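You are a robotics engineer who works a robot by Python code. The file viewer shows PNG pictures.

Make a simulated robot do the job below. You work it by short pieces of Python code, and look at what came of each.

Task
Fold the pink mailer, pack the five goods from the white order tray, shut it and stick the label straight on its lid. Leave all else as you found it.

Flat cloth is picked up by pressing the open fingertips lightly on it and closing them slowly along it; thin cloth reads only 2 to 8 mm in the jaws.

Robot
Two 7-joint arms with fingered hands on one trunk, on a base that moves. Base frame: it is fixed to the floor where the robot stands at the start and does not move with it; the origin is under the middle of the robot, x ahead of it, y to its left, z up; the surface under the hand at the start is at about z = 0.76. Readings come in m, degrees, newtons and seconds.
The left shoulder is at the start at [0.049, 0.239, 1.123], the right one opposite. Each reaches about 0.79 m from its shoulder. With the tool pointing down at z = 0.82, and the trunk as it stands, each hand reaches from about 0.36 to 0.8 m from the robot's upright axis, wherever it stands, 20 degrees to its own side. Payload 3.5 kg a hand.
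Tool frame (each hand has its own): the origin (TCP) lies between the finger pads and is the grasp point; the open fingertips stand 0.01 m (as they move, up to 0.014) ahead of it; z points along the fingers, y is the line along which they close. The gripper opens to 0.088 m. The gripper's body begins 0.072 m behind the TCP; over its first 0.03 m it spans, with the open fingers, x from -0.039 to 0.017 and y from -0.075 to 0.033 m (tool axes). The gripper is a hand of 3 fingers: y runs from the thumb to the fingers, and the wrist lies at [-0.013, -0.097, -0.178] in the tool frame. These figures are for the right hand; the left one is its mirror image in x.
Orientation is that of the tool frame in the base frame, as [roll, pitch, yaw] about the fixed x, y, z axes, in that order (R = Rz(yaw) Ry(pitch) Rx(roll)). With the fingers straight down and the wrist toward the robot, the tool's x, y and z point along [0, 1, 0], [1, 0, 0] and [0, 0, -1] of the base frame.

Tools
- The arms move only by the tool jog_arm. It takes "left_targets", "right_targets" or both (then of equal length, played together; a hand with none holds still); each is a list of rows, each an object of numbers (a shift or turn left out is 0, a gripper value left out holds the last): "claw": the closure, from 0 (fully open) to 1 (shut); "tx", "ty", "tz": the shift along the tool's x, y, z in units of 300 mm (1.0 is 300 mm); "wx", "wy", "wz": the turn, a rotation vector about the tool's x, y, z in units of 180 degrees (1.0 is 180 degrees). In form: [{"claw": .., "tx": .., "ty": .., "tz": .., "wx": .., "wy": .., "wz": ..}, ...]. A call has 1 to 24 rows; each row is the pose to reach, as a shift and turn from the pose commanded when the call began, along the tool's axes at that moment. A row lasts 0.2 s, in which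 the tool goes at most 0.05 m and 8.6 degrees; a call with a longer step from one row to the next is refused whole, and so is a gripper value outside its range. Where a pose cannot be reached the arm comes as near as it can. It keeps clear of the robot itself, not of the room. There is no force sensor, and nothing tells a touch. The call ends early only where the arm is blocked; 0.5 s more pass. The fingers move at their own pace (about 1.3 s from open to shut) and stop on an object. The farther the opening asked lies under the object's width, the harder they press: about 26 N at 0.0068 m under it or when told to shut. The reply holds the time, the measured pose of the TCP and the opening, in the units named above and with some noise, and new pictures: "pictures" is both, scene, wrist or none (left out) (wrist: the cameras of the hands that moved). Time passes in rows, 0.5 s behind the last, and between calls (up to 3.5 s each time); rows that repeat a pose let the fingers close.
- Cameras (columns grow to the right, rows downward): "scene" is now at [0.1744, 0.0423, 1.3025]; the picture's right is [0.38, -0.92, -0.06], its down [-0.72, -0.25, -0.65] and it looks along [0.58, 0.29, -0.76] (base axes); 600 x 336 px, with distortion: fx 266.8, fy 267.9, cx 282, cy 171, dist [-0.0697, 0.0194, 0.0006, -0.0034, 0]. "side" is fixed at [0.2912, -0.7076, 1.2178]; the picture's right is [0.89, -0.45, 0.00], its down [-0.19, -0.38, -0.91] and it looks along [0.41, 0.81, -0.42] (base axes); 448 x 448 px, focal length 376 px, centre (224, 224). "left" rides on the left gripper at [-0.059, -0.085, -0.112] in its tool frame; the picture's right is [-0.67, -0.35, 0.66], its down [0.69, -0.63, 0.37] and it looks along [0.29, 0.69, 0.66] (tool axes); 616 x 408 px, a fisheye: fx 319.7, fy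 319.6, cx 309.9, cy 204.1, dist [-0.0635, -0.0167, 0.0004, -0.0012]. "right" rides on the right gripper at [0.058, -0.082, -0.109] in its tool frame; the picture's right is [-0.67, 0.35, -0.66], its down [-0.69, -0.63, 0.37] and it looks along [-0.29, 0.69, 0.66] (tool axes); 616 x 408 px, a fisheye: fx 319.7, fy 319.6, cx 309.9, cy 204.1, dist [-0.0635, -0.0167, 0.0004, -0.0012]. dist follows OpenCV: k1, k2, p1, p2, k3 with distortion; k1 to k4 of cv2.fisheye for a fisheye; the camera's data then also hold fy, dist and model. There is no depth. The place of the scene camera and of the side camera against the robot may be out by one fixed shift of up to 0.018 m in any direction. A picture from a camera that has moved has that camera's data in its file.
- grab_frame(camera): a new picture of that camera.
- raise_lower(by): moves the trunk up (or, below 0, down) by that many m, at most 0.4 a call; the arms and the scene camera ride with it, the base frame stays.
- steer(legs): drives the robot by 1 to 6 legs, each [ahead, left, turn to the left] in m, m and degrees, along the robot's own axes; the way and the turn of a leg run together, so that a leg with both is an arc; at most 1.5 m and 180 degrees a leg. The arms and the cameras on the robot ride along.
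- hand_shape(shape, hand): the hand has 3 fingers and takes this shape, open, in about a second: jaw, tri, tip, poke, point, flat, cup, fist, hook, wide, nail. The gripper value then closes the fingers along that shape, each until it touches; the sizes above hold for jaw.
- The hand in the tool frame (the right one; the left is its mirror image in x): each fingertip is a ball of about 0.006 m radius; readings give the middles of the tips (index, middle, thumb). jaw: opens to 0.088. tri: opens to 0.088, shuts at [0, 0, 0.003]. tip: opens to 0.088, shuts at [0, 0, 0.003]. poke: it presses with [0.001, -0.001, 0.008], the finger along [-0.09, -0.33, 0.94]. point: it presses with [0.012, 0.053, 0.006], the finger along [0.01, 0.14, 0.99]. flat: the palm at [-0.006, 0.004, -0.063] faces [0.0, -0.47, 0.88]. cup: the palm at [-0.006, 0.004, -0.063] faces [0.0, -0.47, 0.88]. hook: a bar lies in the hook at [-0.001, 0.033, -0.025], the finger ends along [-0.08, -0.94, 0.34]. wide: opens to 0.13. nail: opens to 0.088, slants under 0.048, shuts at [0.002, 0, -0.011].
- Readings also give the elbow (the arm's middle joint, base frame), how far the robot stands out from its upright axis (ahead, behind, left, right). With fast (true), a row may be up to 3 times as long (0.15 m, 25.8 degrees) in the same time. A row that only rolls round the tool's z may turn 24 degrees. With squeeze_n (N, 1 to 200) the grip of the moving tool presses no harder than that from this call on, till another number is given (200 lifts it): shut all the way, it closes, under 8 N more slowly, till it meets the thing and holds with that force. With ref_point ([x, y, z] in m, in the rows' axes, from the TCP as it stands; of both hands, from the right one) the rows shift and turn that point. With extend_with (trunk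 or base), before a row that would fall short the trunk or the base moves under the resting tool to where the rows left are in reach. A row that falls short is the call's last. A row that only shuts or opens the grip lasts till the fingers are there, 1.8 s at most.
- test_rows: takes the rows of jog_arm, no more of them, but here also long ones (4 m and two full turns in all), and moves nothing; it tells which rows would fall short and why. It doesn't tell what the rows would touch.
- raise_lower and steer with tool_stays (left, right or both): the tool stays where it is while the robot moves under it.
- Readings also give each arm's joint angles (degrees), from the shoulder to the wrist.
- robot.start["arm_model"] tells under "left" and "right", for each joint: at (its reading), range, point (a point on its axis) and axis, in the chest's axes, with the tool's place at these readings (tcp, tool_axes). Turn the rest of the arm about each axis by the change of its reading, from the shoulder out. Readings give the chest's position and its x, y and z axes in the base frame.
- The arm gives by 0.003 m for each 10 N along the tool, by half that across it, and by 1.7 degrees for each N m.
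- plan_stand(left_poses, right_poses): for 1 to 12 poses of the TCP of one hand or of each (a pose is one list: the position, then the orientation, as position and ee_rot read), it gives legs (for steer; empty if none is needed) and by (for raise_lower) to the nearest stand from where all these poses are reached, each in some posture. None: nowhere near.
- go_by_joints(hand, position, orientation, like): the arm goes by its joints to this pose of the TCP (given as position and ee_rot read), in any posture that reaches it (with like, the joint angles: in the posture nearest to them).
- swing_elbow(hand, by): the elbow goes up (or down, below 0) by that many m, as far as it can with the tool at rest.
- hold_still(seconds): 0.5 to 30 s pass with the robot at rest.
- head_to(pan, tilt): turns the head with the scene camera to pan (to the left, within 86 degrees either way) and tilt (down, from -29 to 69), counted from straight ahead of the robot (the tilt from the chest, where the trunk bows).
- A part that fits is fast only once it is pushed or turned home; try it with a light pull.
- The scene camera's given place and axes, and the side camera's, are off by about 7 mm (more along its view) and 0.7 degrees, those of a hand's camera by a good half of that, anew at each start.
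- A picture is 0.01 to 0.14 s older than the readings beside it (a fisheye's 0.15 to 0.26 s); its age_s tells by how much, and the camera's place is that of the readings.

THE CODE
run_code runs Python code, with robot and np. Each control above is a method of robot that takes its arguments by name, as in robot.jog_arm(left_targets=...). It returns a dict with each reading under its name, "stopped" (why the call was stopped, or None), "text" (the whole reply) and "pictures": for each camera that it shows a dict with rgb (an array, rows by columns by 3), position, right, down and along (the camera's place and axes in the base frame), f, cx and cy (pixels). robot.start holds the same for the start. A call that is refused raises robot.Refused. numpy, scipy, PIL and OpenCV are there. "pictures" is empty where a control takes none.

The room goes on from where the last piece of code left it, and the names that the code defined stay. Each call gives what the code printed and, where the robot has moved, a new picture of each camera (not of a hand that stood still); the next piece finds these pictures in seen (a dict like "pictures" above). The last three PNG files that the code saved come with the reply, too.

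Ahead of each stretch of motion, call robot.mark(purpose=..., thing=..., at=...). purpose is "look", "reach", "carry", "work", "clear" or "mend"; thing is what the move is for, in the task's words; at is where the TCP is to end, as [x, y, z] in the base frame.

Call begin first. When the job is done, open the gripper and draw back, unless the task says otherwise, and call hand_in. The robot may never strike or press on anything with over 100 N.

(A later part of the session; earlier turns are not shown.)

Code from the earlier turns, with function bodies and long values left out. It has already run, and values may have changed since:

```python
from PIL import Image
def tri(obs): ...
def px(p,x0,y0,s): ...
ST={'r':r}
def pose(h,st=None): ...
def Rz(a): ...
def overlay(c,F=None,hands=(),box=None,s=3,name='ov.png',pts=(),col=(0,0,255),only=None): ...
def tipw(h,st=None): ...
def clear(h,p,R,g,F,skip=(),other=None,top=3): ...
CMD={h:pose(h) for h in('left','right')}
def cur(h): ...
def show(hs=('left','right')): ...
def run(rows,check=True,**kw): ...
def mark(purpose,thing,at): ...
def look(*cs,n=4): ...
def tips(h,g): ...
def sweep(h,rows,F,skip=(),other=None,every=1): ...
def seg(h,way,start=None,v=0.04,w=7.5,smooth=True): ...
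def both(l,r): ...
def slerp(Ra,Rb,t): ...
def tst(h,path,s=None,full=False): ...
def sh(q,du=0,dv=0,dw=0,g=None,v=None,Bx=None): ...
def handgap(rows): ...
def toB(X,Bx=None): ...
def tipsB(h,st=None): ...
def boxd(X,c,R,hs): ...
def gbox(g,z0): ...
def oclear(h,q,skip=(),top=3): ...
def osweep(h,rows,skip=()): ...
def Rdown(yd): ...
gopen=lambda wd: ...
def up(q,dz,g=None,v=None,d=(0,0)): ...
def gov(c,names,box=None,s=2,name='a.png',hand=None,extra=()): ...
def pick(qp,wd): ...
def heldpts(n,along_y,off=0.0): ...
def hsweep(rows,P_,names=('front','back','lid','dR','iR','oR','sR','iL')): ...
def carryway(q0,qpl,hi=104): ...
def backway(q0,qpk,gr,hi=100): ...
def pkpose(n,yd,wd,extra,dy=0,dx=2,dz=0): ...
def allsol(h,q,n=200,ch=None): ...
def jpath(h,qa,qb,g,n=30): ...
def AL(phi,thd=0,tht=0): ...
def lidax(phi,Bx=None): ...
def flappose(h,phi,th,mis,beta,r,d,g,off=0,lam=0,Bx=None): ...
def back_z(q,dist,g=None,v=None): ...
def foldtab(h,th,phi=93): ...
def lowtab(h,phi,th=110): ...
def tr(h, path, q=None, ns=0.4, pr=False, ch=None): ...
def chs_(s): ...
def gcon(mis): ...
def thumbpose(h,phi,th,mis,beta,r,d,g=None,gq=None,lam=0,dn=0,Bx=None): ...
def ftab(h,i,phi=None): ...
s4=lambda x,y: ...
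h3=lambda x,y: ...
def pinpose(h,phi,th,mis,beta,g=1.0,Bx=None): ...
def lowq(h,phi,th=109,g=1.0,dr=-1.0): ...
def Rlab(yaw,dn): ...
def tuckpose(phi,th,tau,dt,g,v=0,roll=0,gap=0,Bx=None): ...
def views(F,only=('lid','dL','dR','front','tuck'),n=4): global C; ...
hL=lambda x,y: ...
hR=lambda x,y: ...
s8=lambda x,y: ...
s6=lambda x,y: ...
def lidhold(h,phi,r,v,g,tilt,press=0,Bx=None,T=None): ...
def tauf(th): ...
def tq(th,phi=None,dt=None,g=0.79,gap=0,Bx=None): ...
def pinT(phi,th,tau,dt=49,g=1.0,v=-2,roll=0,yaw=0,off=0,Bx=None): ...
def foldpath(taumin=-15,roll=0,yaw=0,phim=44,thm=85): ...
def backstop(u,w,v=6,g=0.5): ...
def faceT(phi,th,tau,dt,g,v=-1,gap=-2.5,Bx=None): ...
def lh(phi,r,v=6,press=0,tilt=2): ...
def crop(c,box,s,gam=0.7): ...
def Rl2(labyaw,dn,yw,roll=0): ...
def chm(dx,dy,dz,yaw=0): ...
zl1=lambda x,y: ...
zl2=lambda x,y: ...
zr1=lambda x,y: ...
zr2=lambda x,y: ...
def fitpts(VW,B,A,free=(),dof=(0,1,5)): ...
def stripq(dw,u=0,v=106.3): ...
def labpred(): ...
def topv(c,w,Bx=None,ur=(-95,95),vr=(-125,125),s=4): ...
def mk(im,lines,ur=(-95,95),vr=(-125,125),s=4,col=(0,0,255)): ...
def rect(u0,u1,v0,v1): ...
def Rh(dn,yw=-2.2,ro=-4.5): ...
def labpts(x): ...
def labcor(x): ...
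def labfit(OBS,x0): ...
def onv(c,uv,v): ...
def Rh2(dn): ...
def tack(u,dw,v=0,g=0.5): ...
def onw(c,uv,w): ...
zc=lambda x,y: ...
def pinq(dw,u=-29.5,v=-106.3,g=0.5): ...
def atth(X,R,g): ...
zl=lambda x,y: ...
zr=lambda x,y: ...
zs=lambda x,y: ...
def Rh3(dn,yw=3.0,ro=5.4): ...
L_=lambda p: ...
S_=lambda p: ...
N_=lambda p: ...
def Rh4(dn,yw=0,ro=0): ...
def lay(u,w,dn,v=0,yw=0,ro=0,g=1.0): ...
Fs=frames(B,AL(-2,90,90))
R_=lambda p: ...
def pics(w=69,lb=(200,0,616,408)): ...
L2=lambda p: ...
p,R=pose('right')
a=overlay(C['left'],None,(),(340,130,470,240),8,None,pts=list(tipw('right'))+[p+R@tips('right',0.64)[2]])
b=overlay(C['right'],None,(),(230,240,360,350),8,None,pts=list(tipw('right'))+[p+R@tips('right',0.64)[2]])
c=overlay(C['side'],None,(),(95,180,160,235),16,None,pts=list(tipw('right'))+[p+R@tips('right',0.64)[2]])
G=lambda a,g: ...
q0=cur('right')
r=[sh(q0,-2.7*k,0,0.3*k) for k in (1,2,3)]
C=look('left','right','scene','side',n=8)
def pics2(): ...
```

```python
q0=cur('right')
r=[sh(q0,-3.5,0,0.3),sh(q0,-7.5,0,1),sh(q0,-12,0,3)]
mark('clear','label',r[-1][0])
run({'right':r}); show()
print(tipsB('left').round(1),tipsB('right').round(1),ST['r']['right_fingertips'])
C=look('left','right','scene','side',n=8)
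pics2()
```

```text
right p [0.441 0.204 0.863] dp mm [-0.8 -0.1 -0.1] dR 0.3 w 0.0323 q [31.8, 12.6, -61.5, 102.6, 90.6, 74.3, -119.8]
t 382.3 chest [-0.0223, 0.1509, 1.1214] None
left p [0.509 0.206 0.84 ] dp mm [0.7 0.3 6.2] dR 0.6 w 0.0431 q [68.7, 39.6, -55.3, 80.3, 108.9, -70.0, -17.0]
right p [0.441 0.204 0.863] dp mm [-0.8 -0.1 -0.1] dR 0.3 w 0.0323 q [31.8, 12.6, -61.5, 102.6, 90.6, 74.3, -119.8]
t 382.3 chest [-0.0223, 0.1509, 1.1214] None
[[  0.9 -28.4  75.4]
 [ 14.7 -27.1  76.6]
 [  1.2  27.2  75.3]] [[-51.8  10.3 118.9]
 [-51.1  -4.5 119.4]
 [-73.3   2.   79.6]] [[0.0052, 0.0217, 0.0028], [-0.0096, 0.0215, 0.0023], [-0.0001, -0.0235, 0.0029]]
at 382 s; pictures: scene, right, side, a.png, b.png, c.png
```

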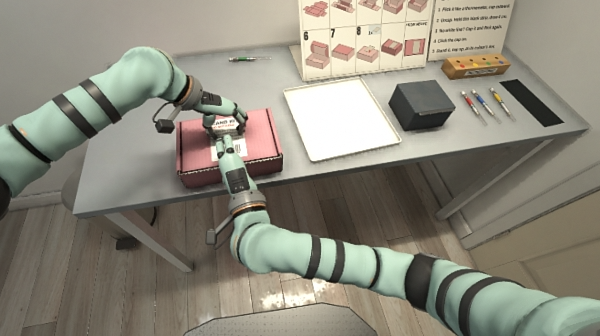

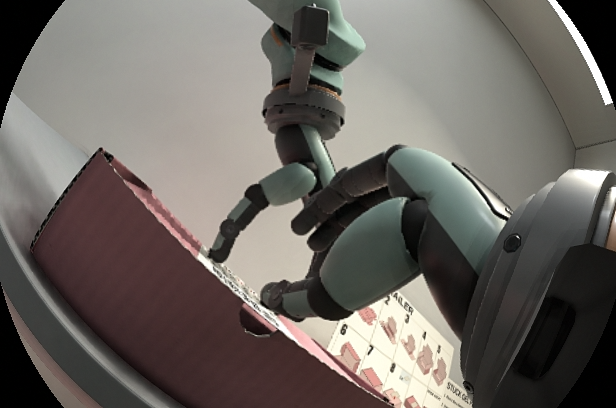

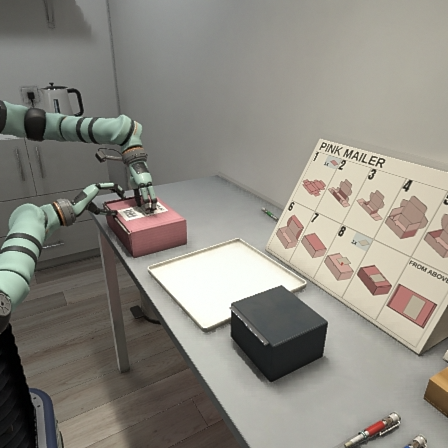

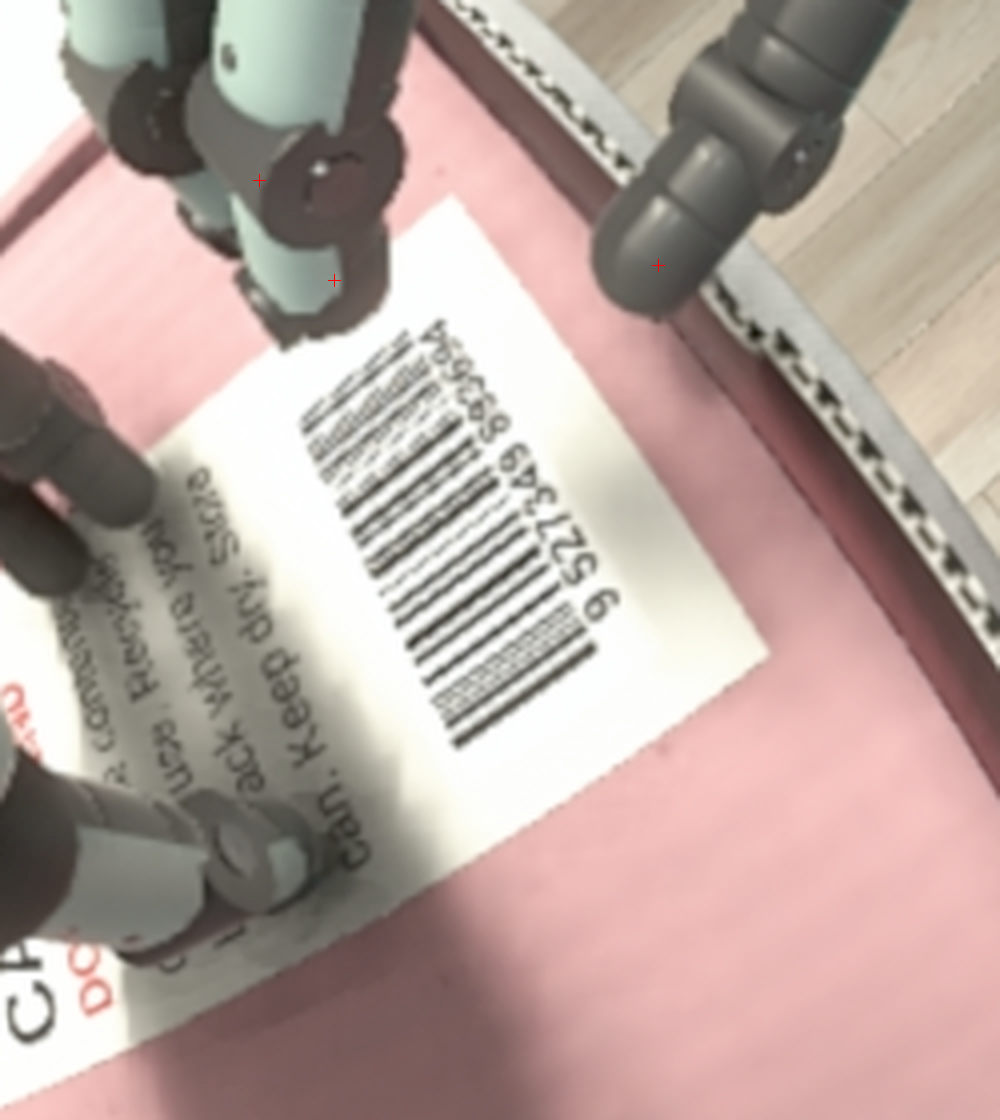

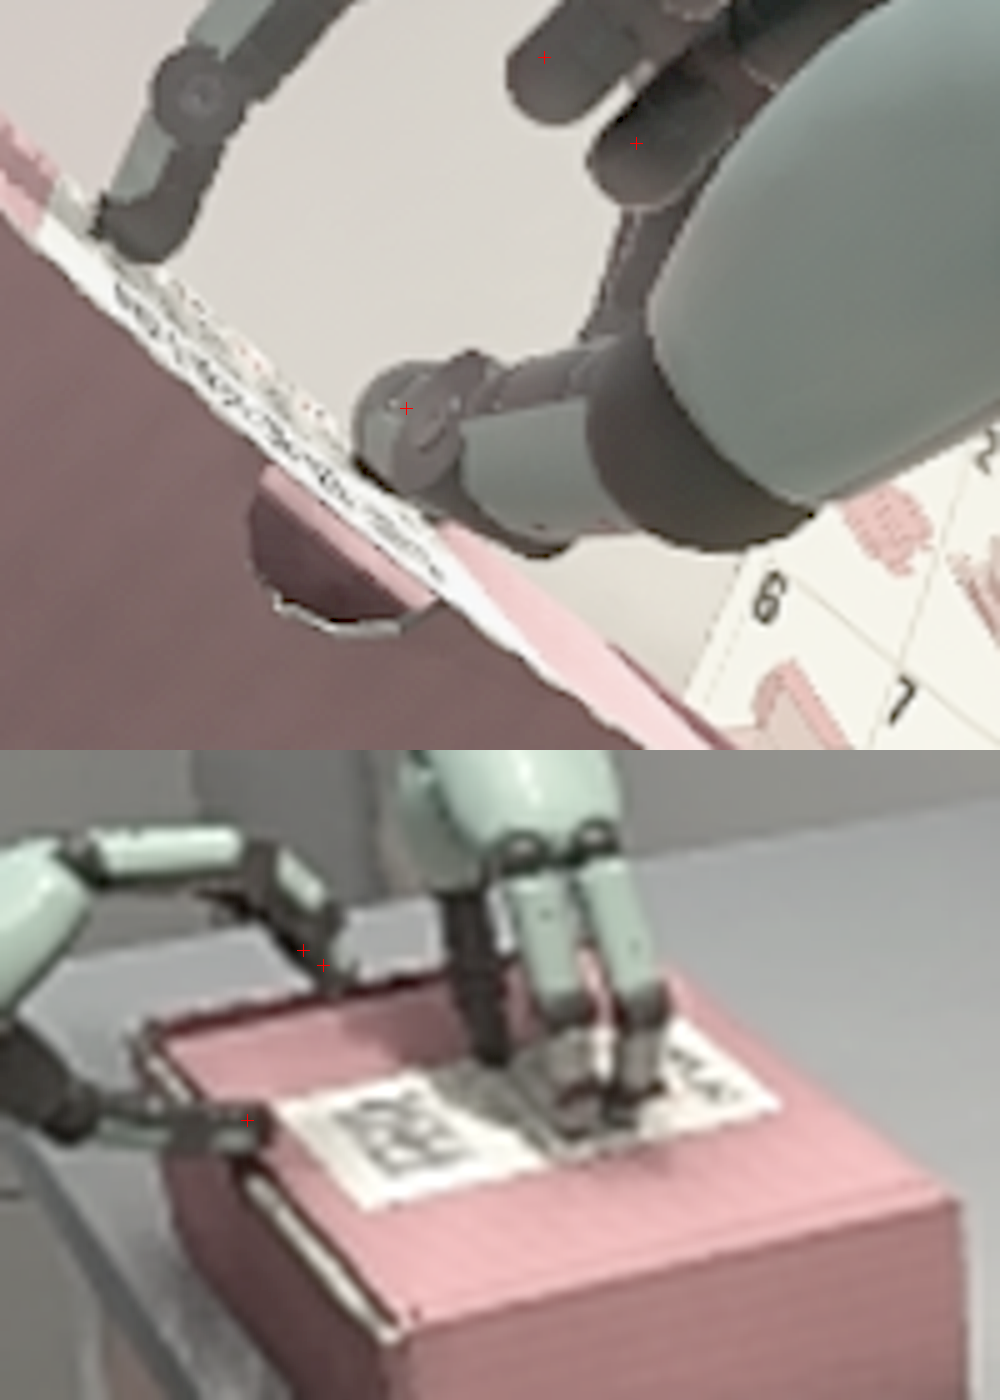

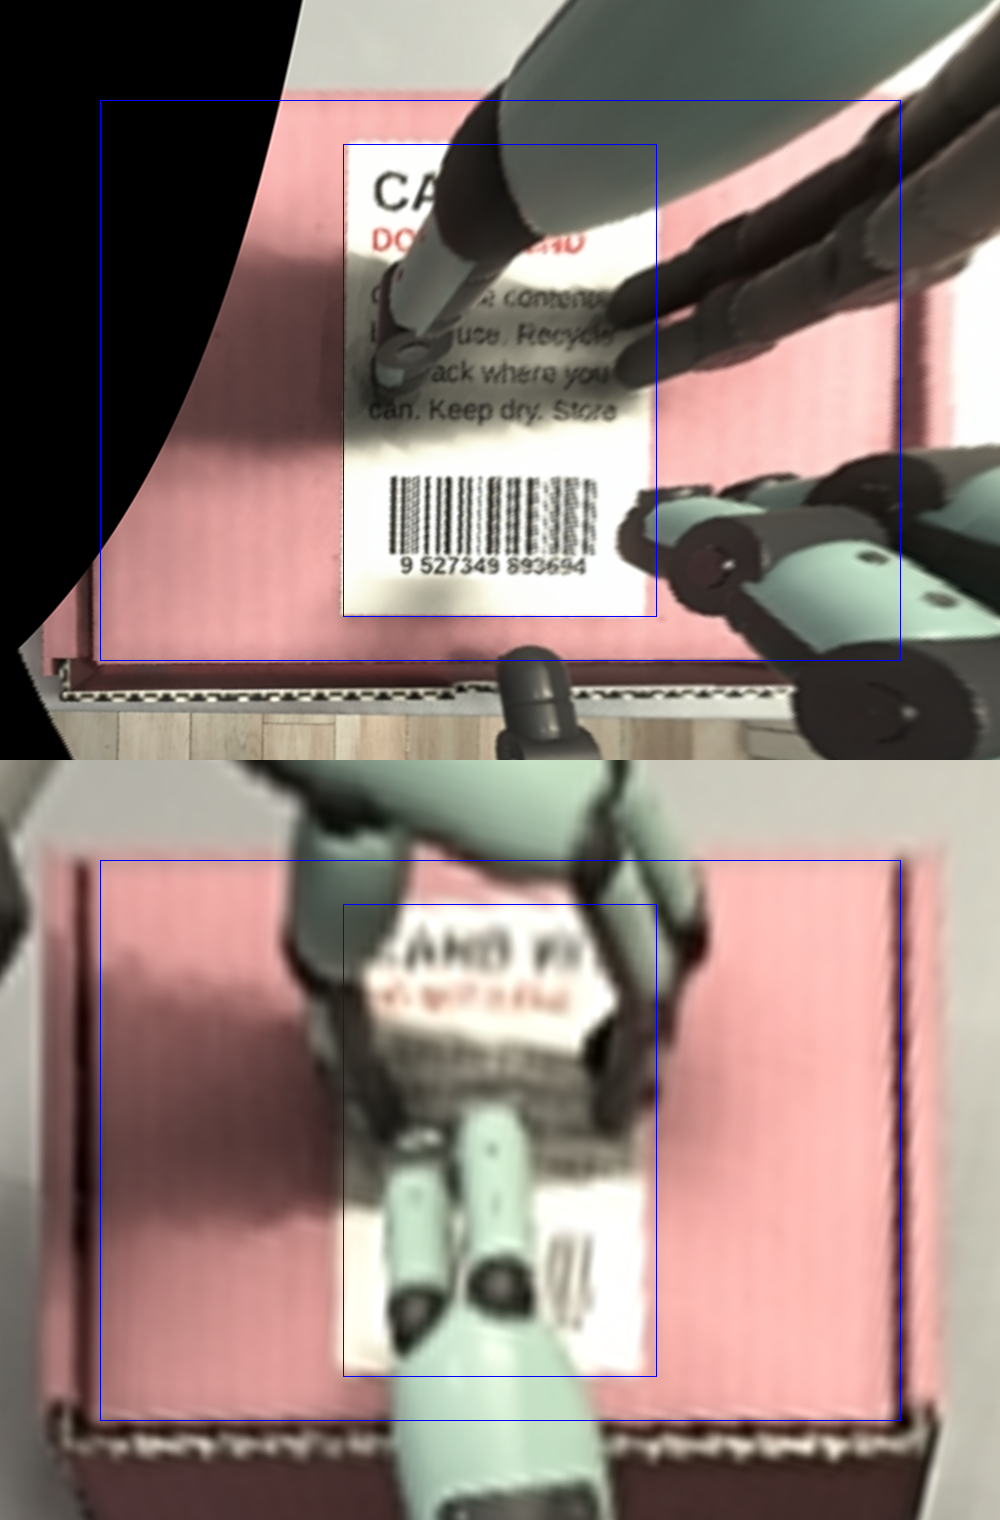

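```python
q0=cur('right')
qe=(np.array([0.36,0.03,0.93]),Rz(10)@Rh(22,0,0),0.0)
Wr=[sh(q0,-18,-4,22,g=0.55)+(0.02,),(np.array([0.39,0.14,0.92]),slerp(q0[1],qe[1],0.5) if 0 else q0[1],0.25,0.04),qe+(0.04,)]
r=seg('right',Wr,v=0.04)
print(len(r),tst('right',r),tr('right',[q0]+Wr),sweep('right',{'right':r},Fs),osweep('right',r))
lidw=lambda u:-0.7+(u-39)*0.045   # contact dw
def press(u,g,F=5.5,v=0): return tack(u,1.5+(u-39)*0.05-F,v,g)
for u in (-53,-30,-6,17,41):
    for g in (0.5,0.8):
        q=press(u,g); print(u,g,tst('left',[q]),clear('left',*q,Fs,skip=('lid',),top=2))
print(toB(press(0,0.5)[0]),toB(CMD['left'][0]))
```

```text
7 OK (array([  16.,   51.,  -57.,  139.,   86.,   70., -106.]), np.float64(0.0), 5, array([ 0.08, -0.3 ,  0.91])) [((18.7, 'front', 'thb'), 0), ((36.3, 'front', 'thb'), 1), ((61.2, 'front', 'thb'), 2)] [((150.5, 'rimL', 'thb'), 6), ((153.2, 'rimN', 'thb'), 5), ((159.9, 'rimN', 'thb'), 4)]
-53 0.5 OK [(8.7, 'tuck', 'idx'), (8.9, 'tuck', 'thb')]
-53 0.8 OK [(7.7, 'tuck', 'idx'), (10.0, 'tuck', 'thb')]
-30 0.5 OK [(31.6, 'tuck', 'idx'), (31.8, 'tuck', 'thb')]
-30 0.8 OK [(30.5, 'tuck', 'idx'), (32.9, 'tuck', 'thb')]
-6 0.5 OK [(53.8, 'back', 'mid'), (55.6, 'tuck', 'idx')]
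-6 0.8 OK [(54.4, 'back', 'mid'), (54.5, 'tuck', 'idx')]
17 0.5 OK [(31.3, 'back', 'mid'), (45.6, 'back', 'idx')]
17 0.8 OK [(32.2, 'back', 'mid'), (44.4, 'back', 'thb')]
41 0.5 OK [(7.9, 'back', 'mid'), (21.8, 'back', 'idx')]
41 0.8 OK [(9.1, 'back', 'mid'), (20.6, 'back', 'thb')]
[[ 2.534 -0.28  72.6  ]] [[ 2.534 -0.28  72.25 ]]
at 382 s; pictures: scene, side
```

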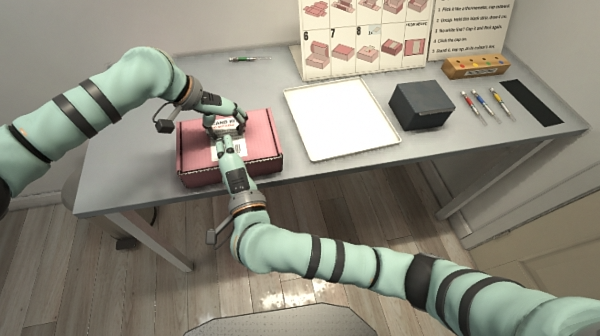

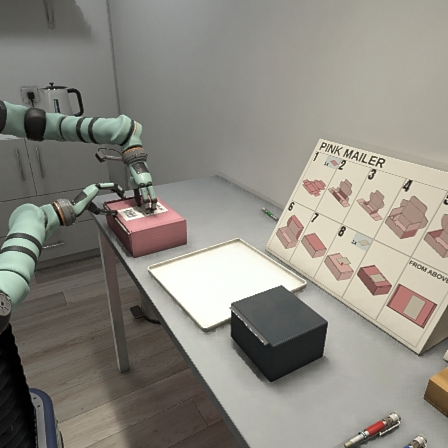

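```python
qe=(np.array([0.41,-0.02,0.94]),Rz(8)@Rh(22,0,0),0.0)
Wr=[sh(q0,-18,-6,22,g=0.55)+(0.02,),(np.array([0.405,0.13,0.92]),q0[1],0.25,0.04),qe+(0.04,)]
r=seg('right',Wr,v=0.04)
print(len(r),tst('right',r),tr('right',[q0]+Wr),sweep('right',{'right':r},Fs),osweep('right',r))
def hop(u0,u1,g0,g1,F=5.5,hold=2):
    return [press(u0,g0,-2),press(u0+(u1-u0)*0.25,(g0+g1)/2,-7),press(u0+(u1-u0)*0.9,g1,-7),press(u1,g1,-1.5),press(u1,g1,2.5),press(u1,g1,F)]+[press(u1,g1,F)]*hold
l=[cur('left')]+hop(0,-30,0.5,0.5)
rows=both(l,r); print(handgap(rows))
mark('work','label',l[-1][0])
run(rows); print(tipsB('left').round(1))
l=hop(-30,-52,0.5,0.5,F=5)
mark('work','label',l[-1][0])
run({'left':l}); print(tipsB('left').round(1))
C=look('left','right','scene','side',n=8)
pics(68)
```

```text
8 OK (array([ 19.,  59., -49., 135.,  94.,  66., -96.]), np.float64(0.0), 9, array([ 0.09, -0.33,  0.95])) [((19.0, 'front', 'thb'), 0), ((35.5, 'front', 'thb'), 1), ((56.2, 'front', 'thb'), 2)] [((131.9, 'rimL', 'thb'), 6), ((132.0, 'rimN', 'thb'), 7), ((134.5, 'rimN', 'thb'), 5)]
[40, 48, 58, 67, 96, 129, 163, 197, 197]
left p [0.48  0.202 0.839] dp mm [ 1.5 -2.   6.5] dR 0.7 w 0.0442 q [66.6, 42.6, -56.2, 89.3, 105.4, -68.1, -11.6]
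right p [ 0.41  -0.02   0.941] dp mm [-0.3  0.4  0.5] dR 0.2 w 0.0793 q [17.5, 59.0, -47.8, 135.4, 94.4, 65.4, -96.0]
t 385.2 chest [-0.022, 0.1507, 1.1219] None
[[-28.6 -30.7  74.7]
 [-14.7 -29.5  75.9]
 [-28.9  27.6  75.6]]
left p [0.458 0.201 0.838] dp mm [ 1.8 -1.2  6.3] dR 0.6 w 0.044 q [65.4, 44.5, -57.0, 95.1, 102.5, -67.1, -7.2]
t 387.5 chest [-0.0216, 0.1506, 1.1219] None
[[-50.1 -30.   73.7]
 [-36.2 -27.3  73.5]
 [-50.6  26.7  74.3]]
at 393 s; pictures: scene, right, left, side, a.png, b.png, c.png
```

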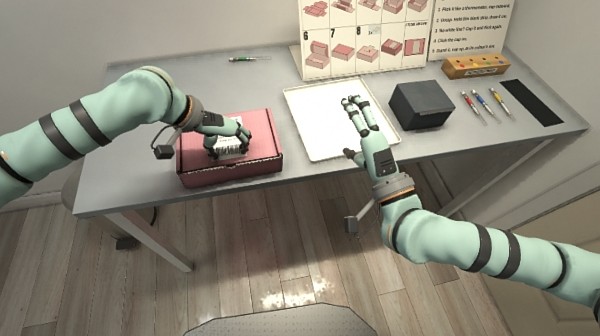

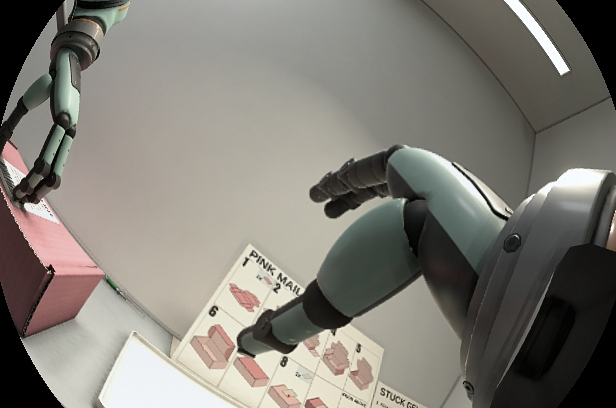

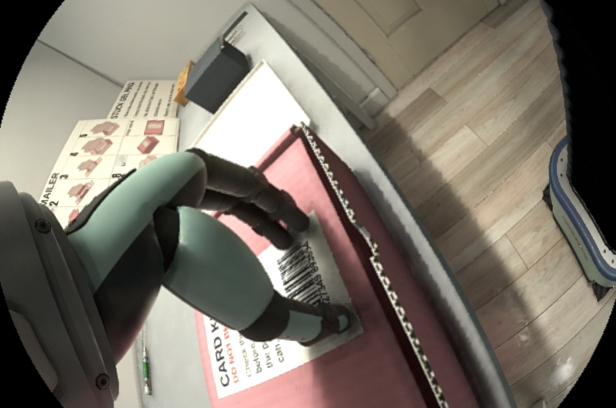

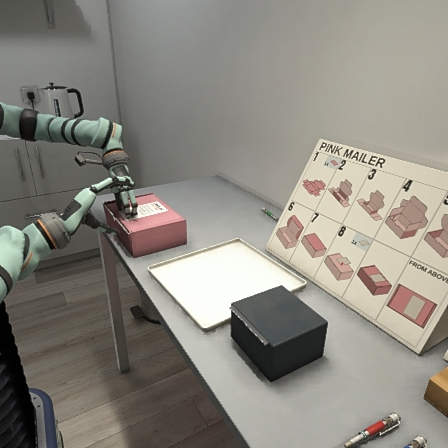

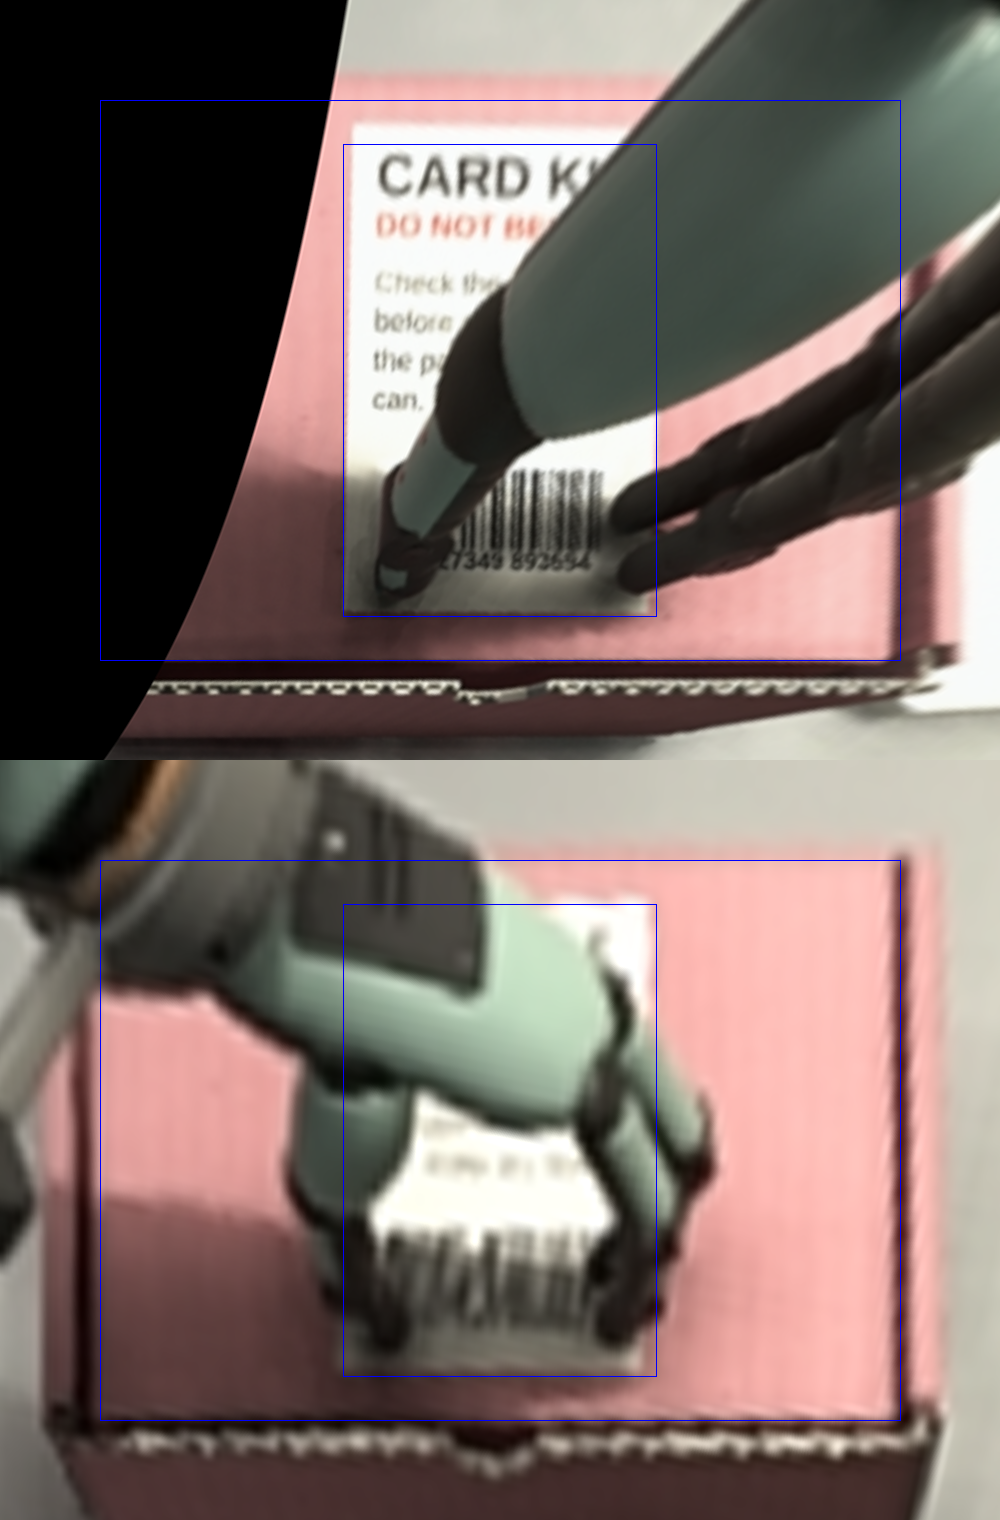

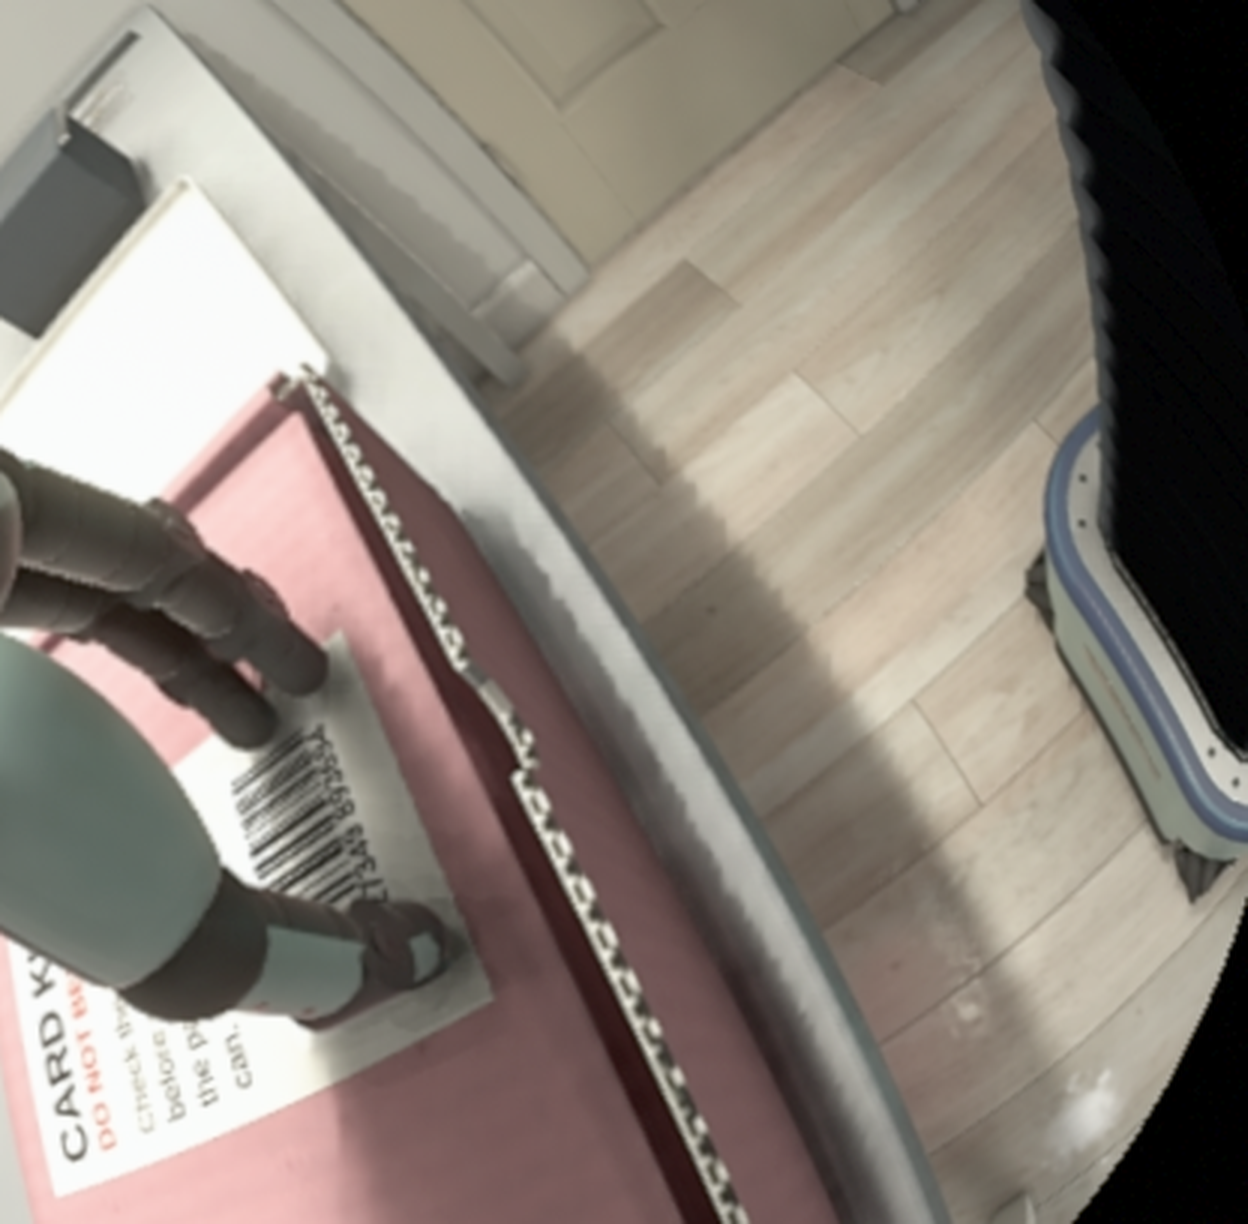

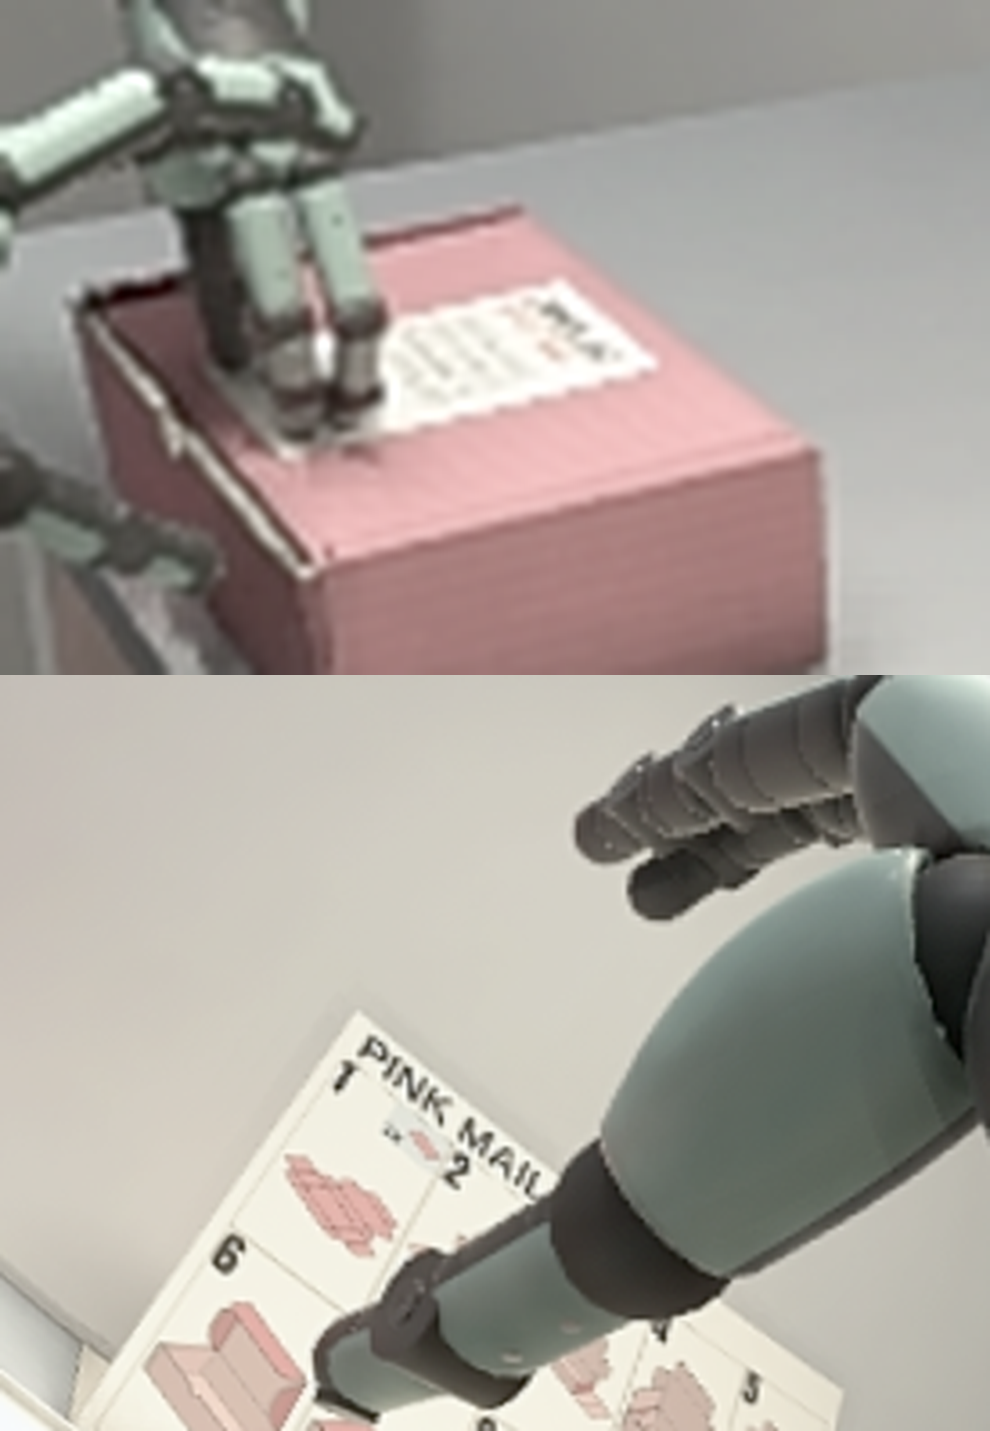

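```python
def hop2(u0,u1,g0,g1,F=5.0,hold=1):
    o=[press(u0,g0,-3),press(u0+(u1-u0)*0.3,(g0+g1)/2,-7),press(u0+(u1-u0)*0.9,g1,-6)]
    if abs(g1-g0)>0.2: o.append(press(u1,g1,-5))
    return o+[press(u1,g1,0),press(u1,g1,F)]+[press(u1,g1,F)]*hold
S=[(-52,0.5),(-49,0.85),(-27,0.85),(-5,0.85),(18,0.68),(41,0.85)]
for a,b in zip(S[:-1],S[1:]):
    l=hop2(a[0],b[0],a[1],b[1]); mark('work','label',l[-1][0])
    if not run({'left':l}): break
    print(tipsB('left').round(1))
C=look('left','right','scene','side',n=8)
pics(69)
```

```text
left p [0.461 0.201 0.837] dp mm [ 0.9 -1.5  4.7] dR 0.6 w 0.0136 q [65.5, 44.2, -56.9, 94.3, 103.1, -67.2, -7.9]
t 395.4 chest [-0.0217, 0.1508, 1.1219] None
[[-49.4 -12.   72.9]
 [-36.3 -11.9  73.9]
 [-46.5   7.8  75.2]]
left p [0.482 0.202 0.839] dp mm [ 0.8 -1.4  5.7] dR 0.4 w 0.0143 q [67.1, 42.2, -56.3, 88.1, 106.0, -68.8, -11.8]
t 397.3 chest [-0.0221, 0.1508, 1.1219] None
[[-27.2 -15.6  74.8]
 [-13.9 -12.6  74.7]
 [-24.7  12.7  75.4]]
left p [0.505 0.204 0.84 ] dp mm [ 1.3 -0.9  5. ] dR 0.5 w 0.0139 q [68.4, 40.0, -55.4, 81.6, 108.6, -70.2, -16.1]
t 399.0 chest [-0.022, 0.1505, 1.122] None
[[ -4.7 -15.2  75.2]
 [  8.8 -13.4  76. ]
 [ -1.2  11.1  76.7]]
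left p [0.528 0.206 0.841] dp mm [ 1.6 -1.1  5.8] dR 0.4 w 0.0285 q [70.1, 37.3, -54.4, 74.2, 111.0, -72.0, -20.4]
t 401.0 chest [-0.0206, 0.1506, 1.1224] None
[[ 19.6 -22.1  77.6]
 [ 32.7 -20.8  77.8]
 [ 20.2  19.4  77.9]]
left p [0.55  0.208 0.841] dp mm [ 1.1 -1.2  3.7] dR 0.4 w 0.0131 q [72.0, 34.2, -53.3, 65.8, 113.4, -74.0, -25.2]
t 402.9 chest [-0.0204, 0.1503, 1.1224] None
[[ 40.7 -14.1  76.5]
 [ 54.6 -11.5  76.3]
 [ 43.3   8.8  77.8]]
at 408 s; pictures: scene, left, side, a.png, b.png, c.png
```

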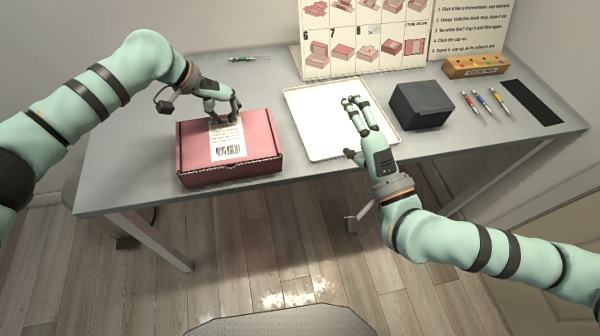

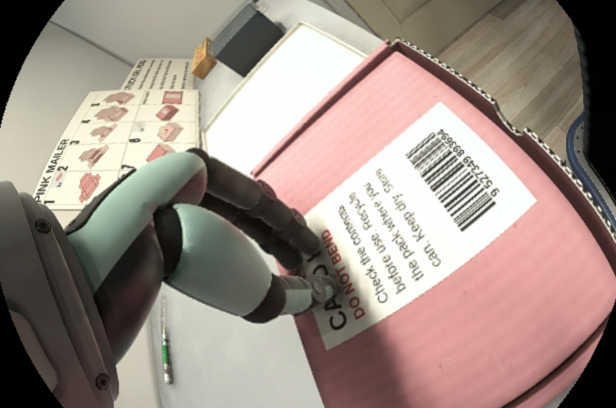

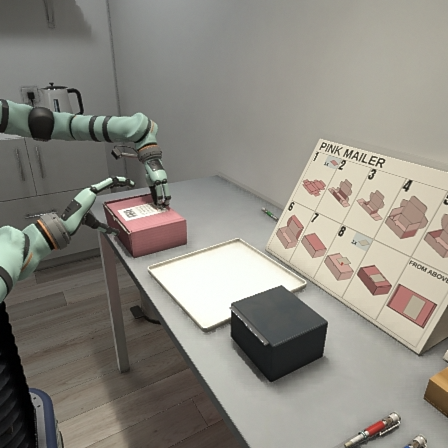

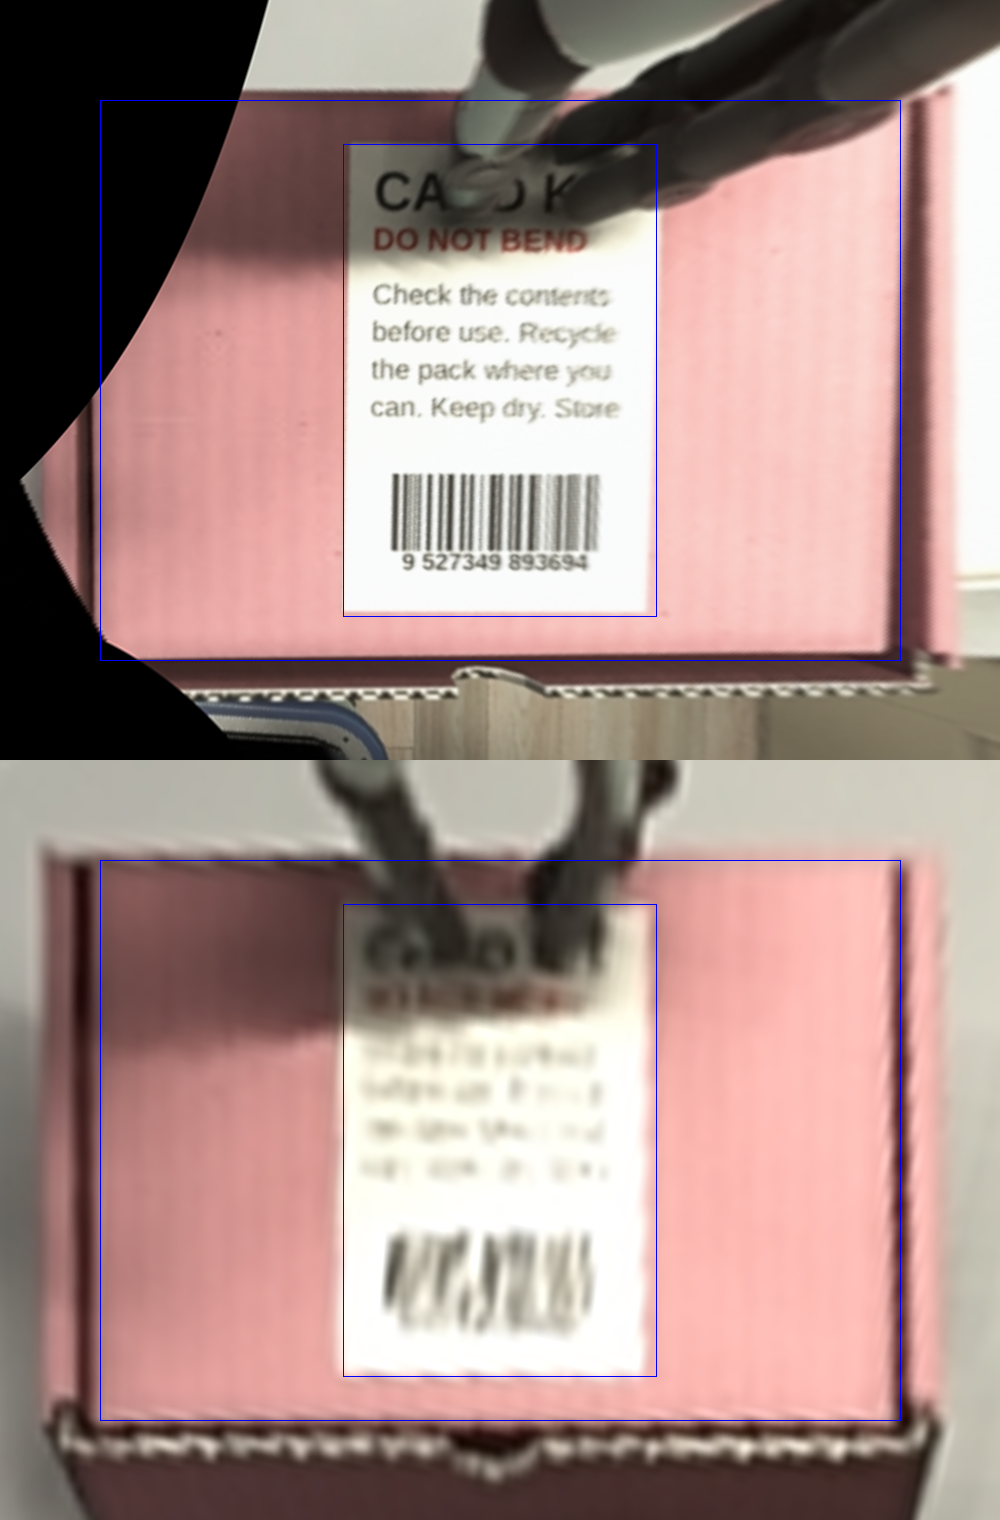

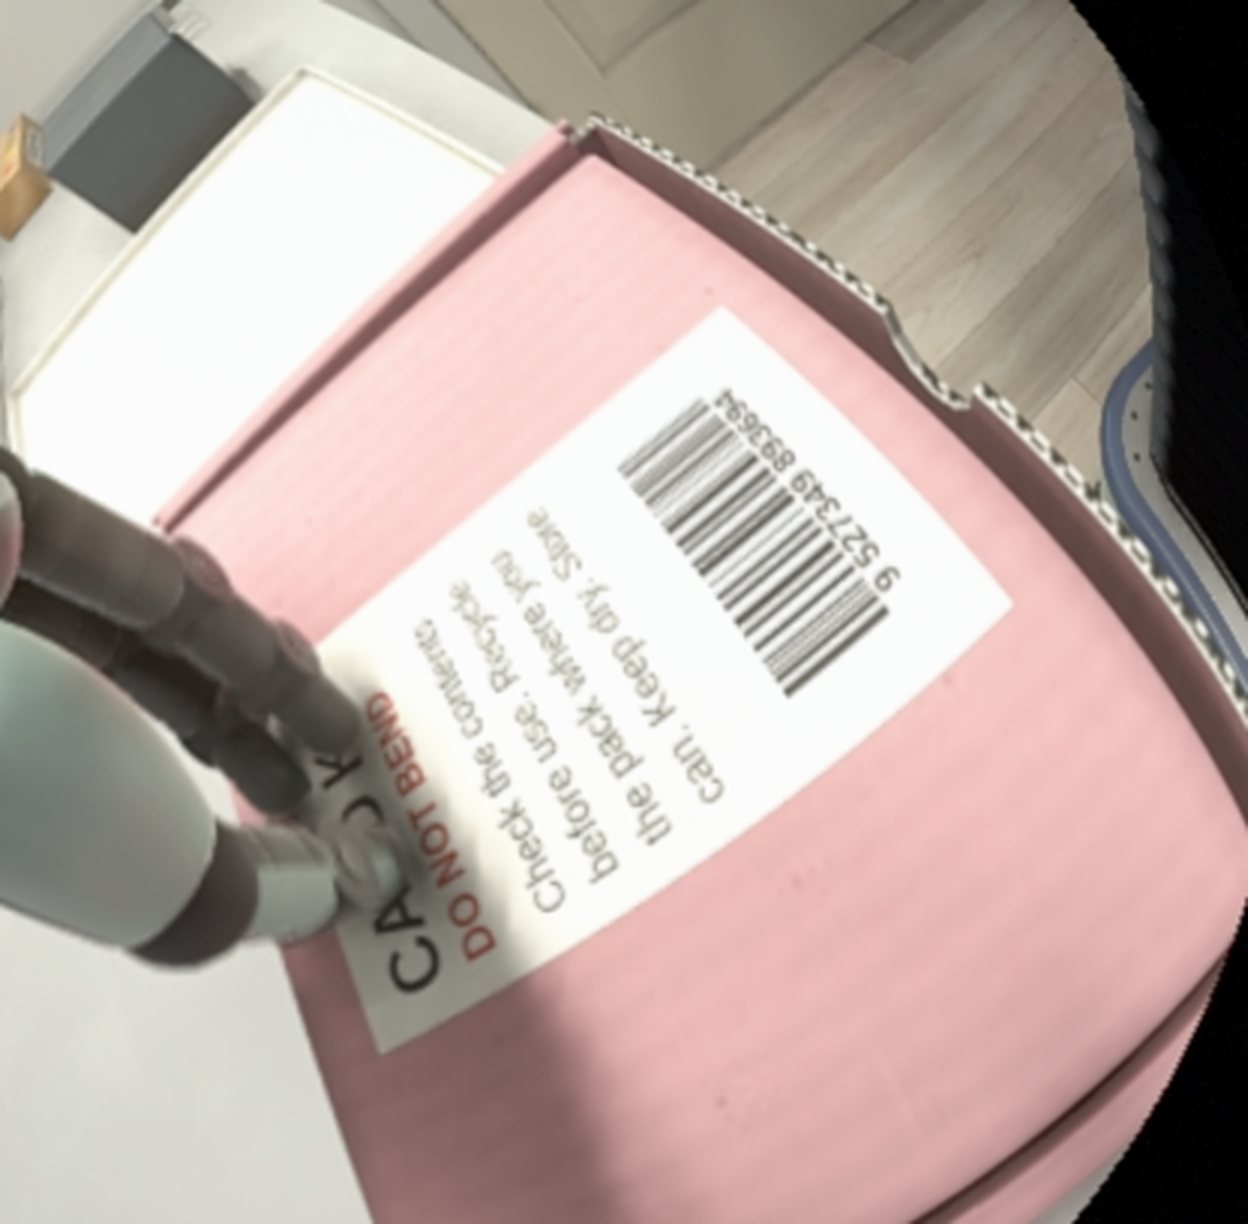

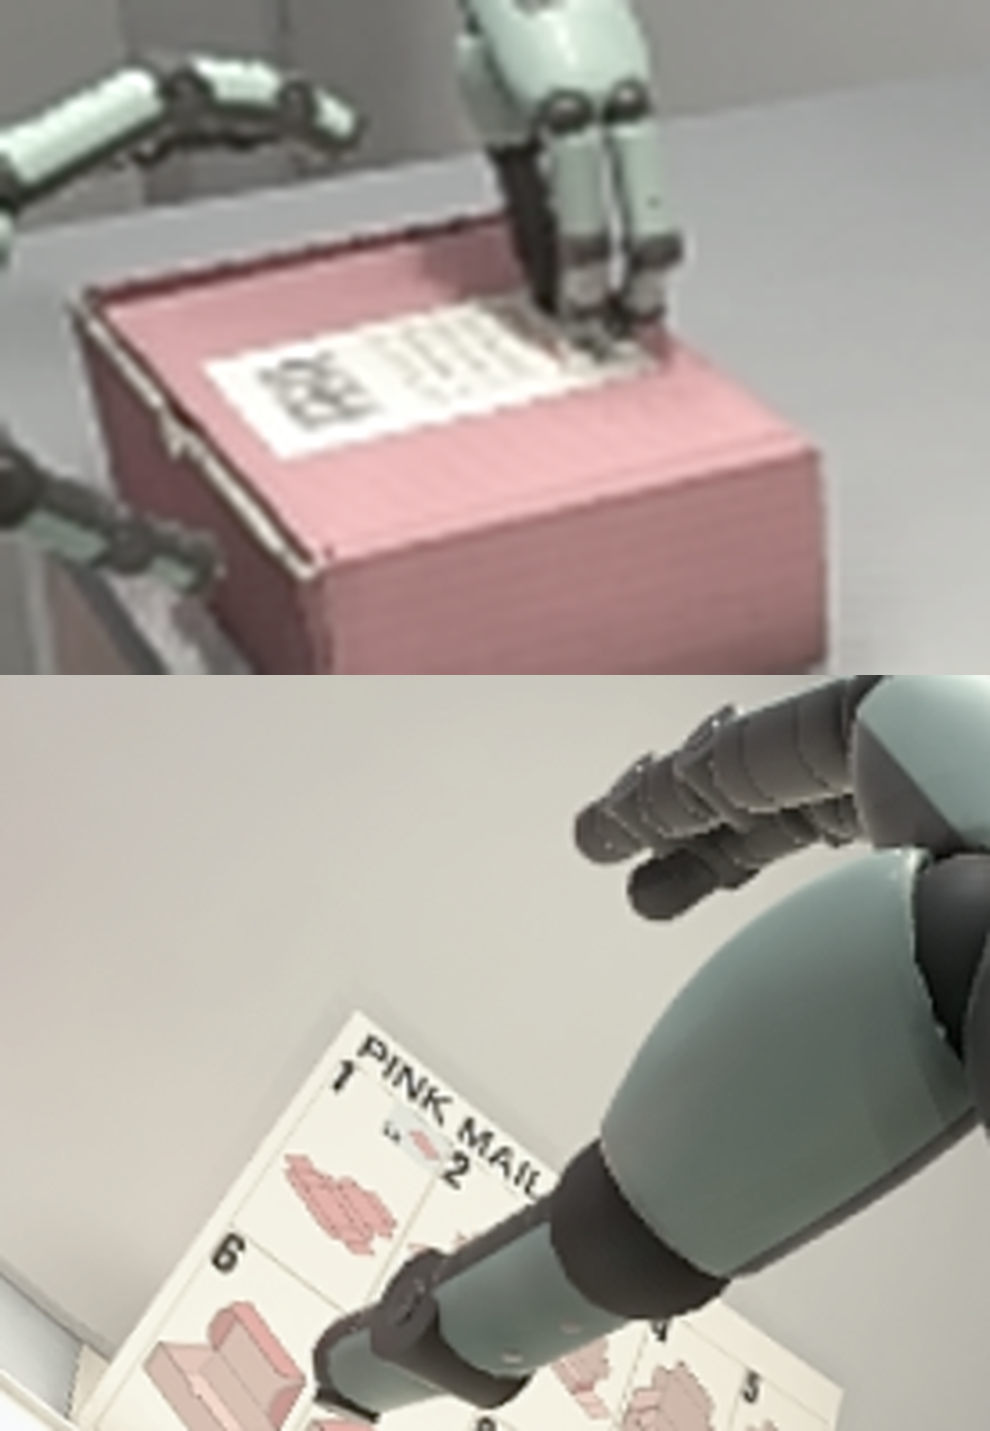

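```python
C0=C
l=[press(41,0.85,2.8),press(43.5,0.85,2.8),press(46,0.85,2.8)]
mark('work','label',l[-1][0])
run({'left':l}); print(tipsB('left').round(1))
C=look('left','scene','side',n=8)
def tv(C,k,w=68): return mk(topv(C[k],w),rect(-59,59,-39.1,39.1)+rect(-70,70,-100,100))
Image.fromarray(np.vstack([tv(C0,'left'),tv(C,'left')])).save('a.png')
Image.fromarray(np.vstack([tv(C0,'scene'),tv(C,'scene')])).save('b.png')
Image.fromarray(np.vstack([crop(C0['side'],(95,180,205,260),9),crop(C['side'],(95,180,205,260),9)])).save('c.png')
```

```text
left p [0.554 0.209 0.842] dp mm [ 0.  -0.9  2.6] dR 0.4 w 0.0131 q [72.6, 33.4, -53.1, 63.8, 114.0, -74.7, -26.0]
t 409.6 chest [-0.0203, 0.1505, 1.1223] None
[[ 44.3 -14.3  76.9]
 [ 58.6 -11.1  77.6]
 [ 46.4  10.9  78.2]]
at 414 s; pictures: scene, left, side, a.png, b.png, c.png
```

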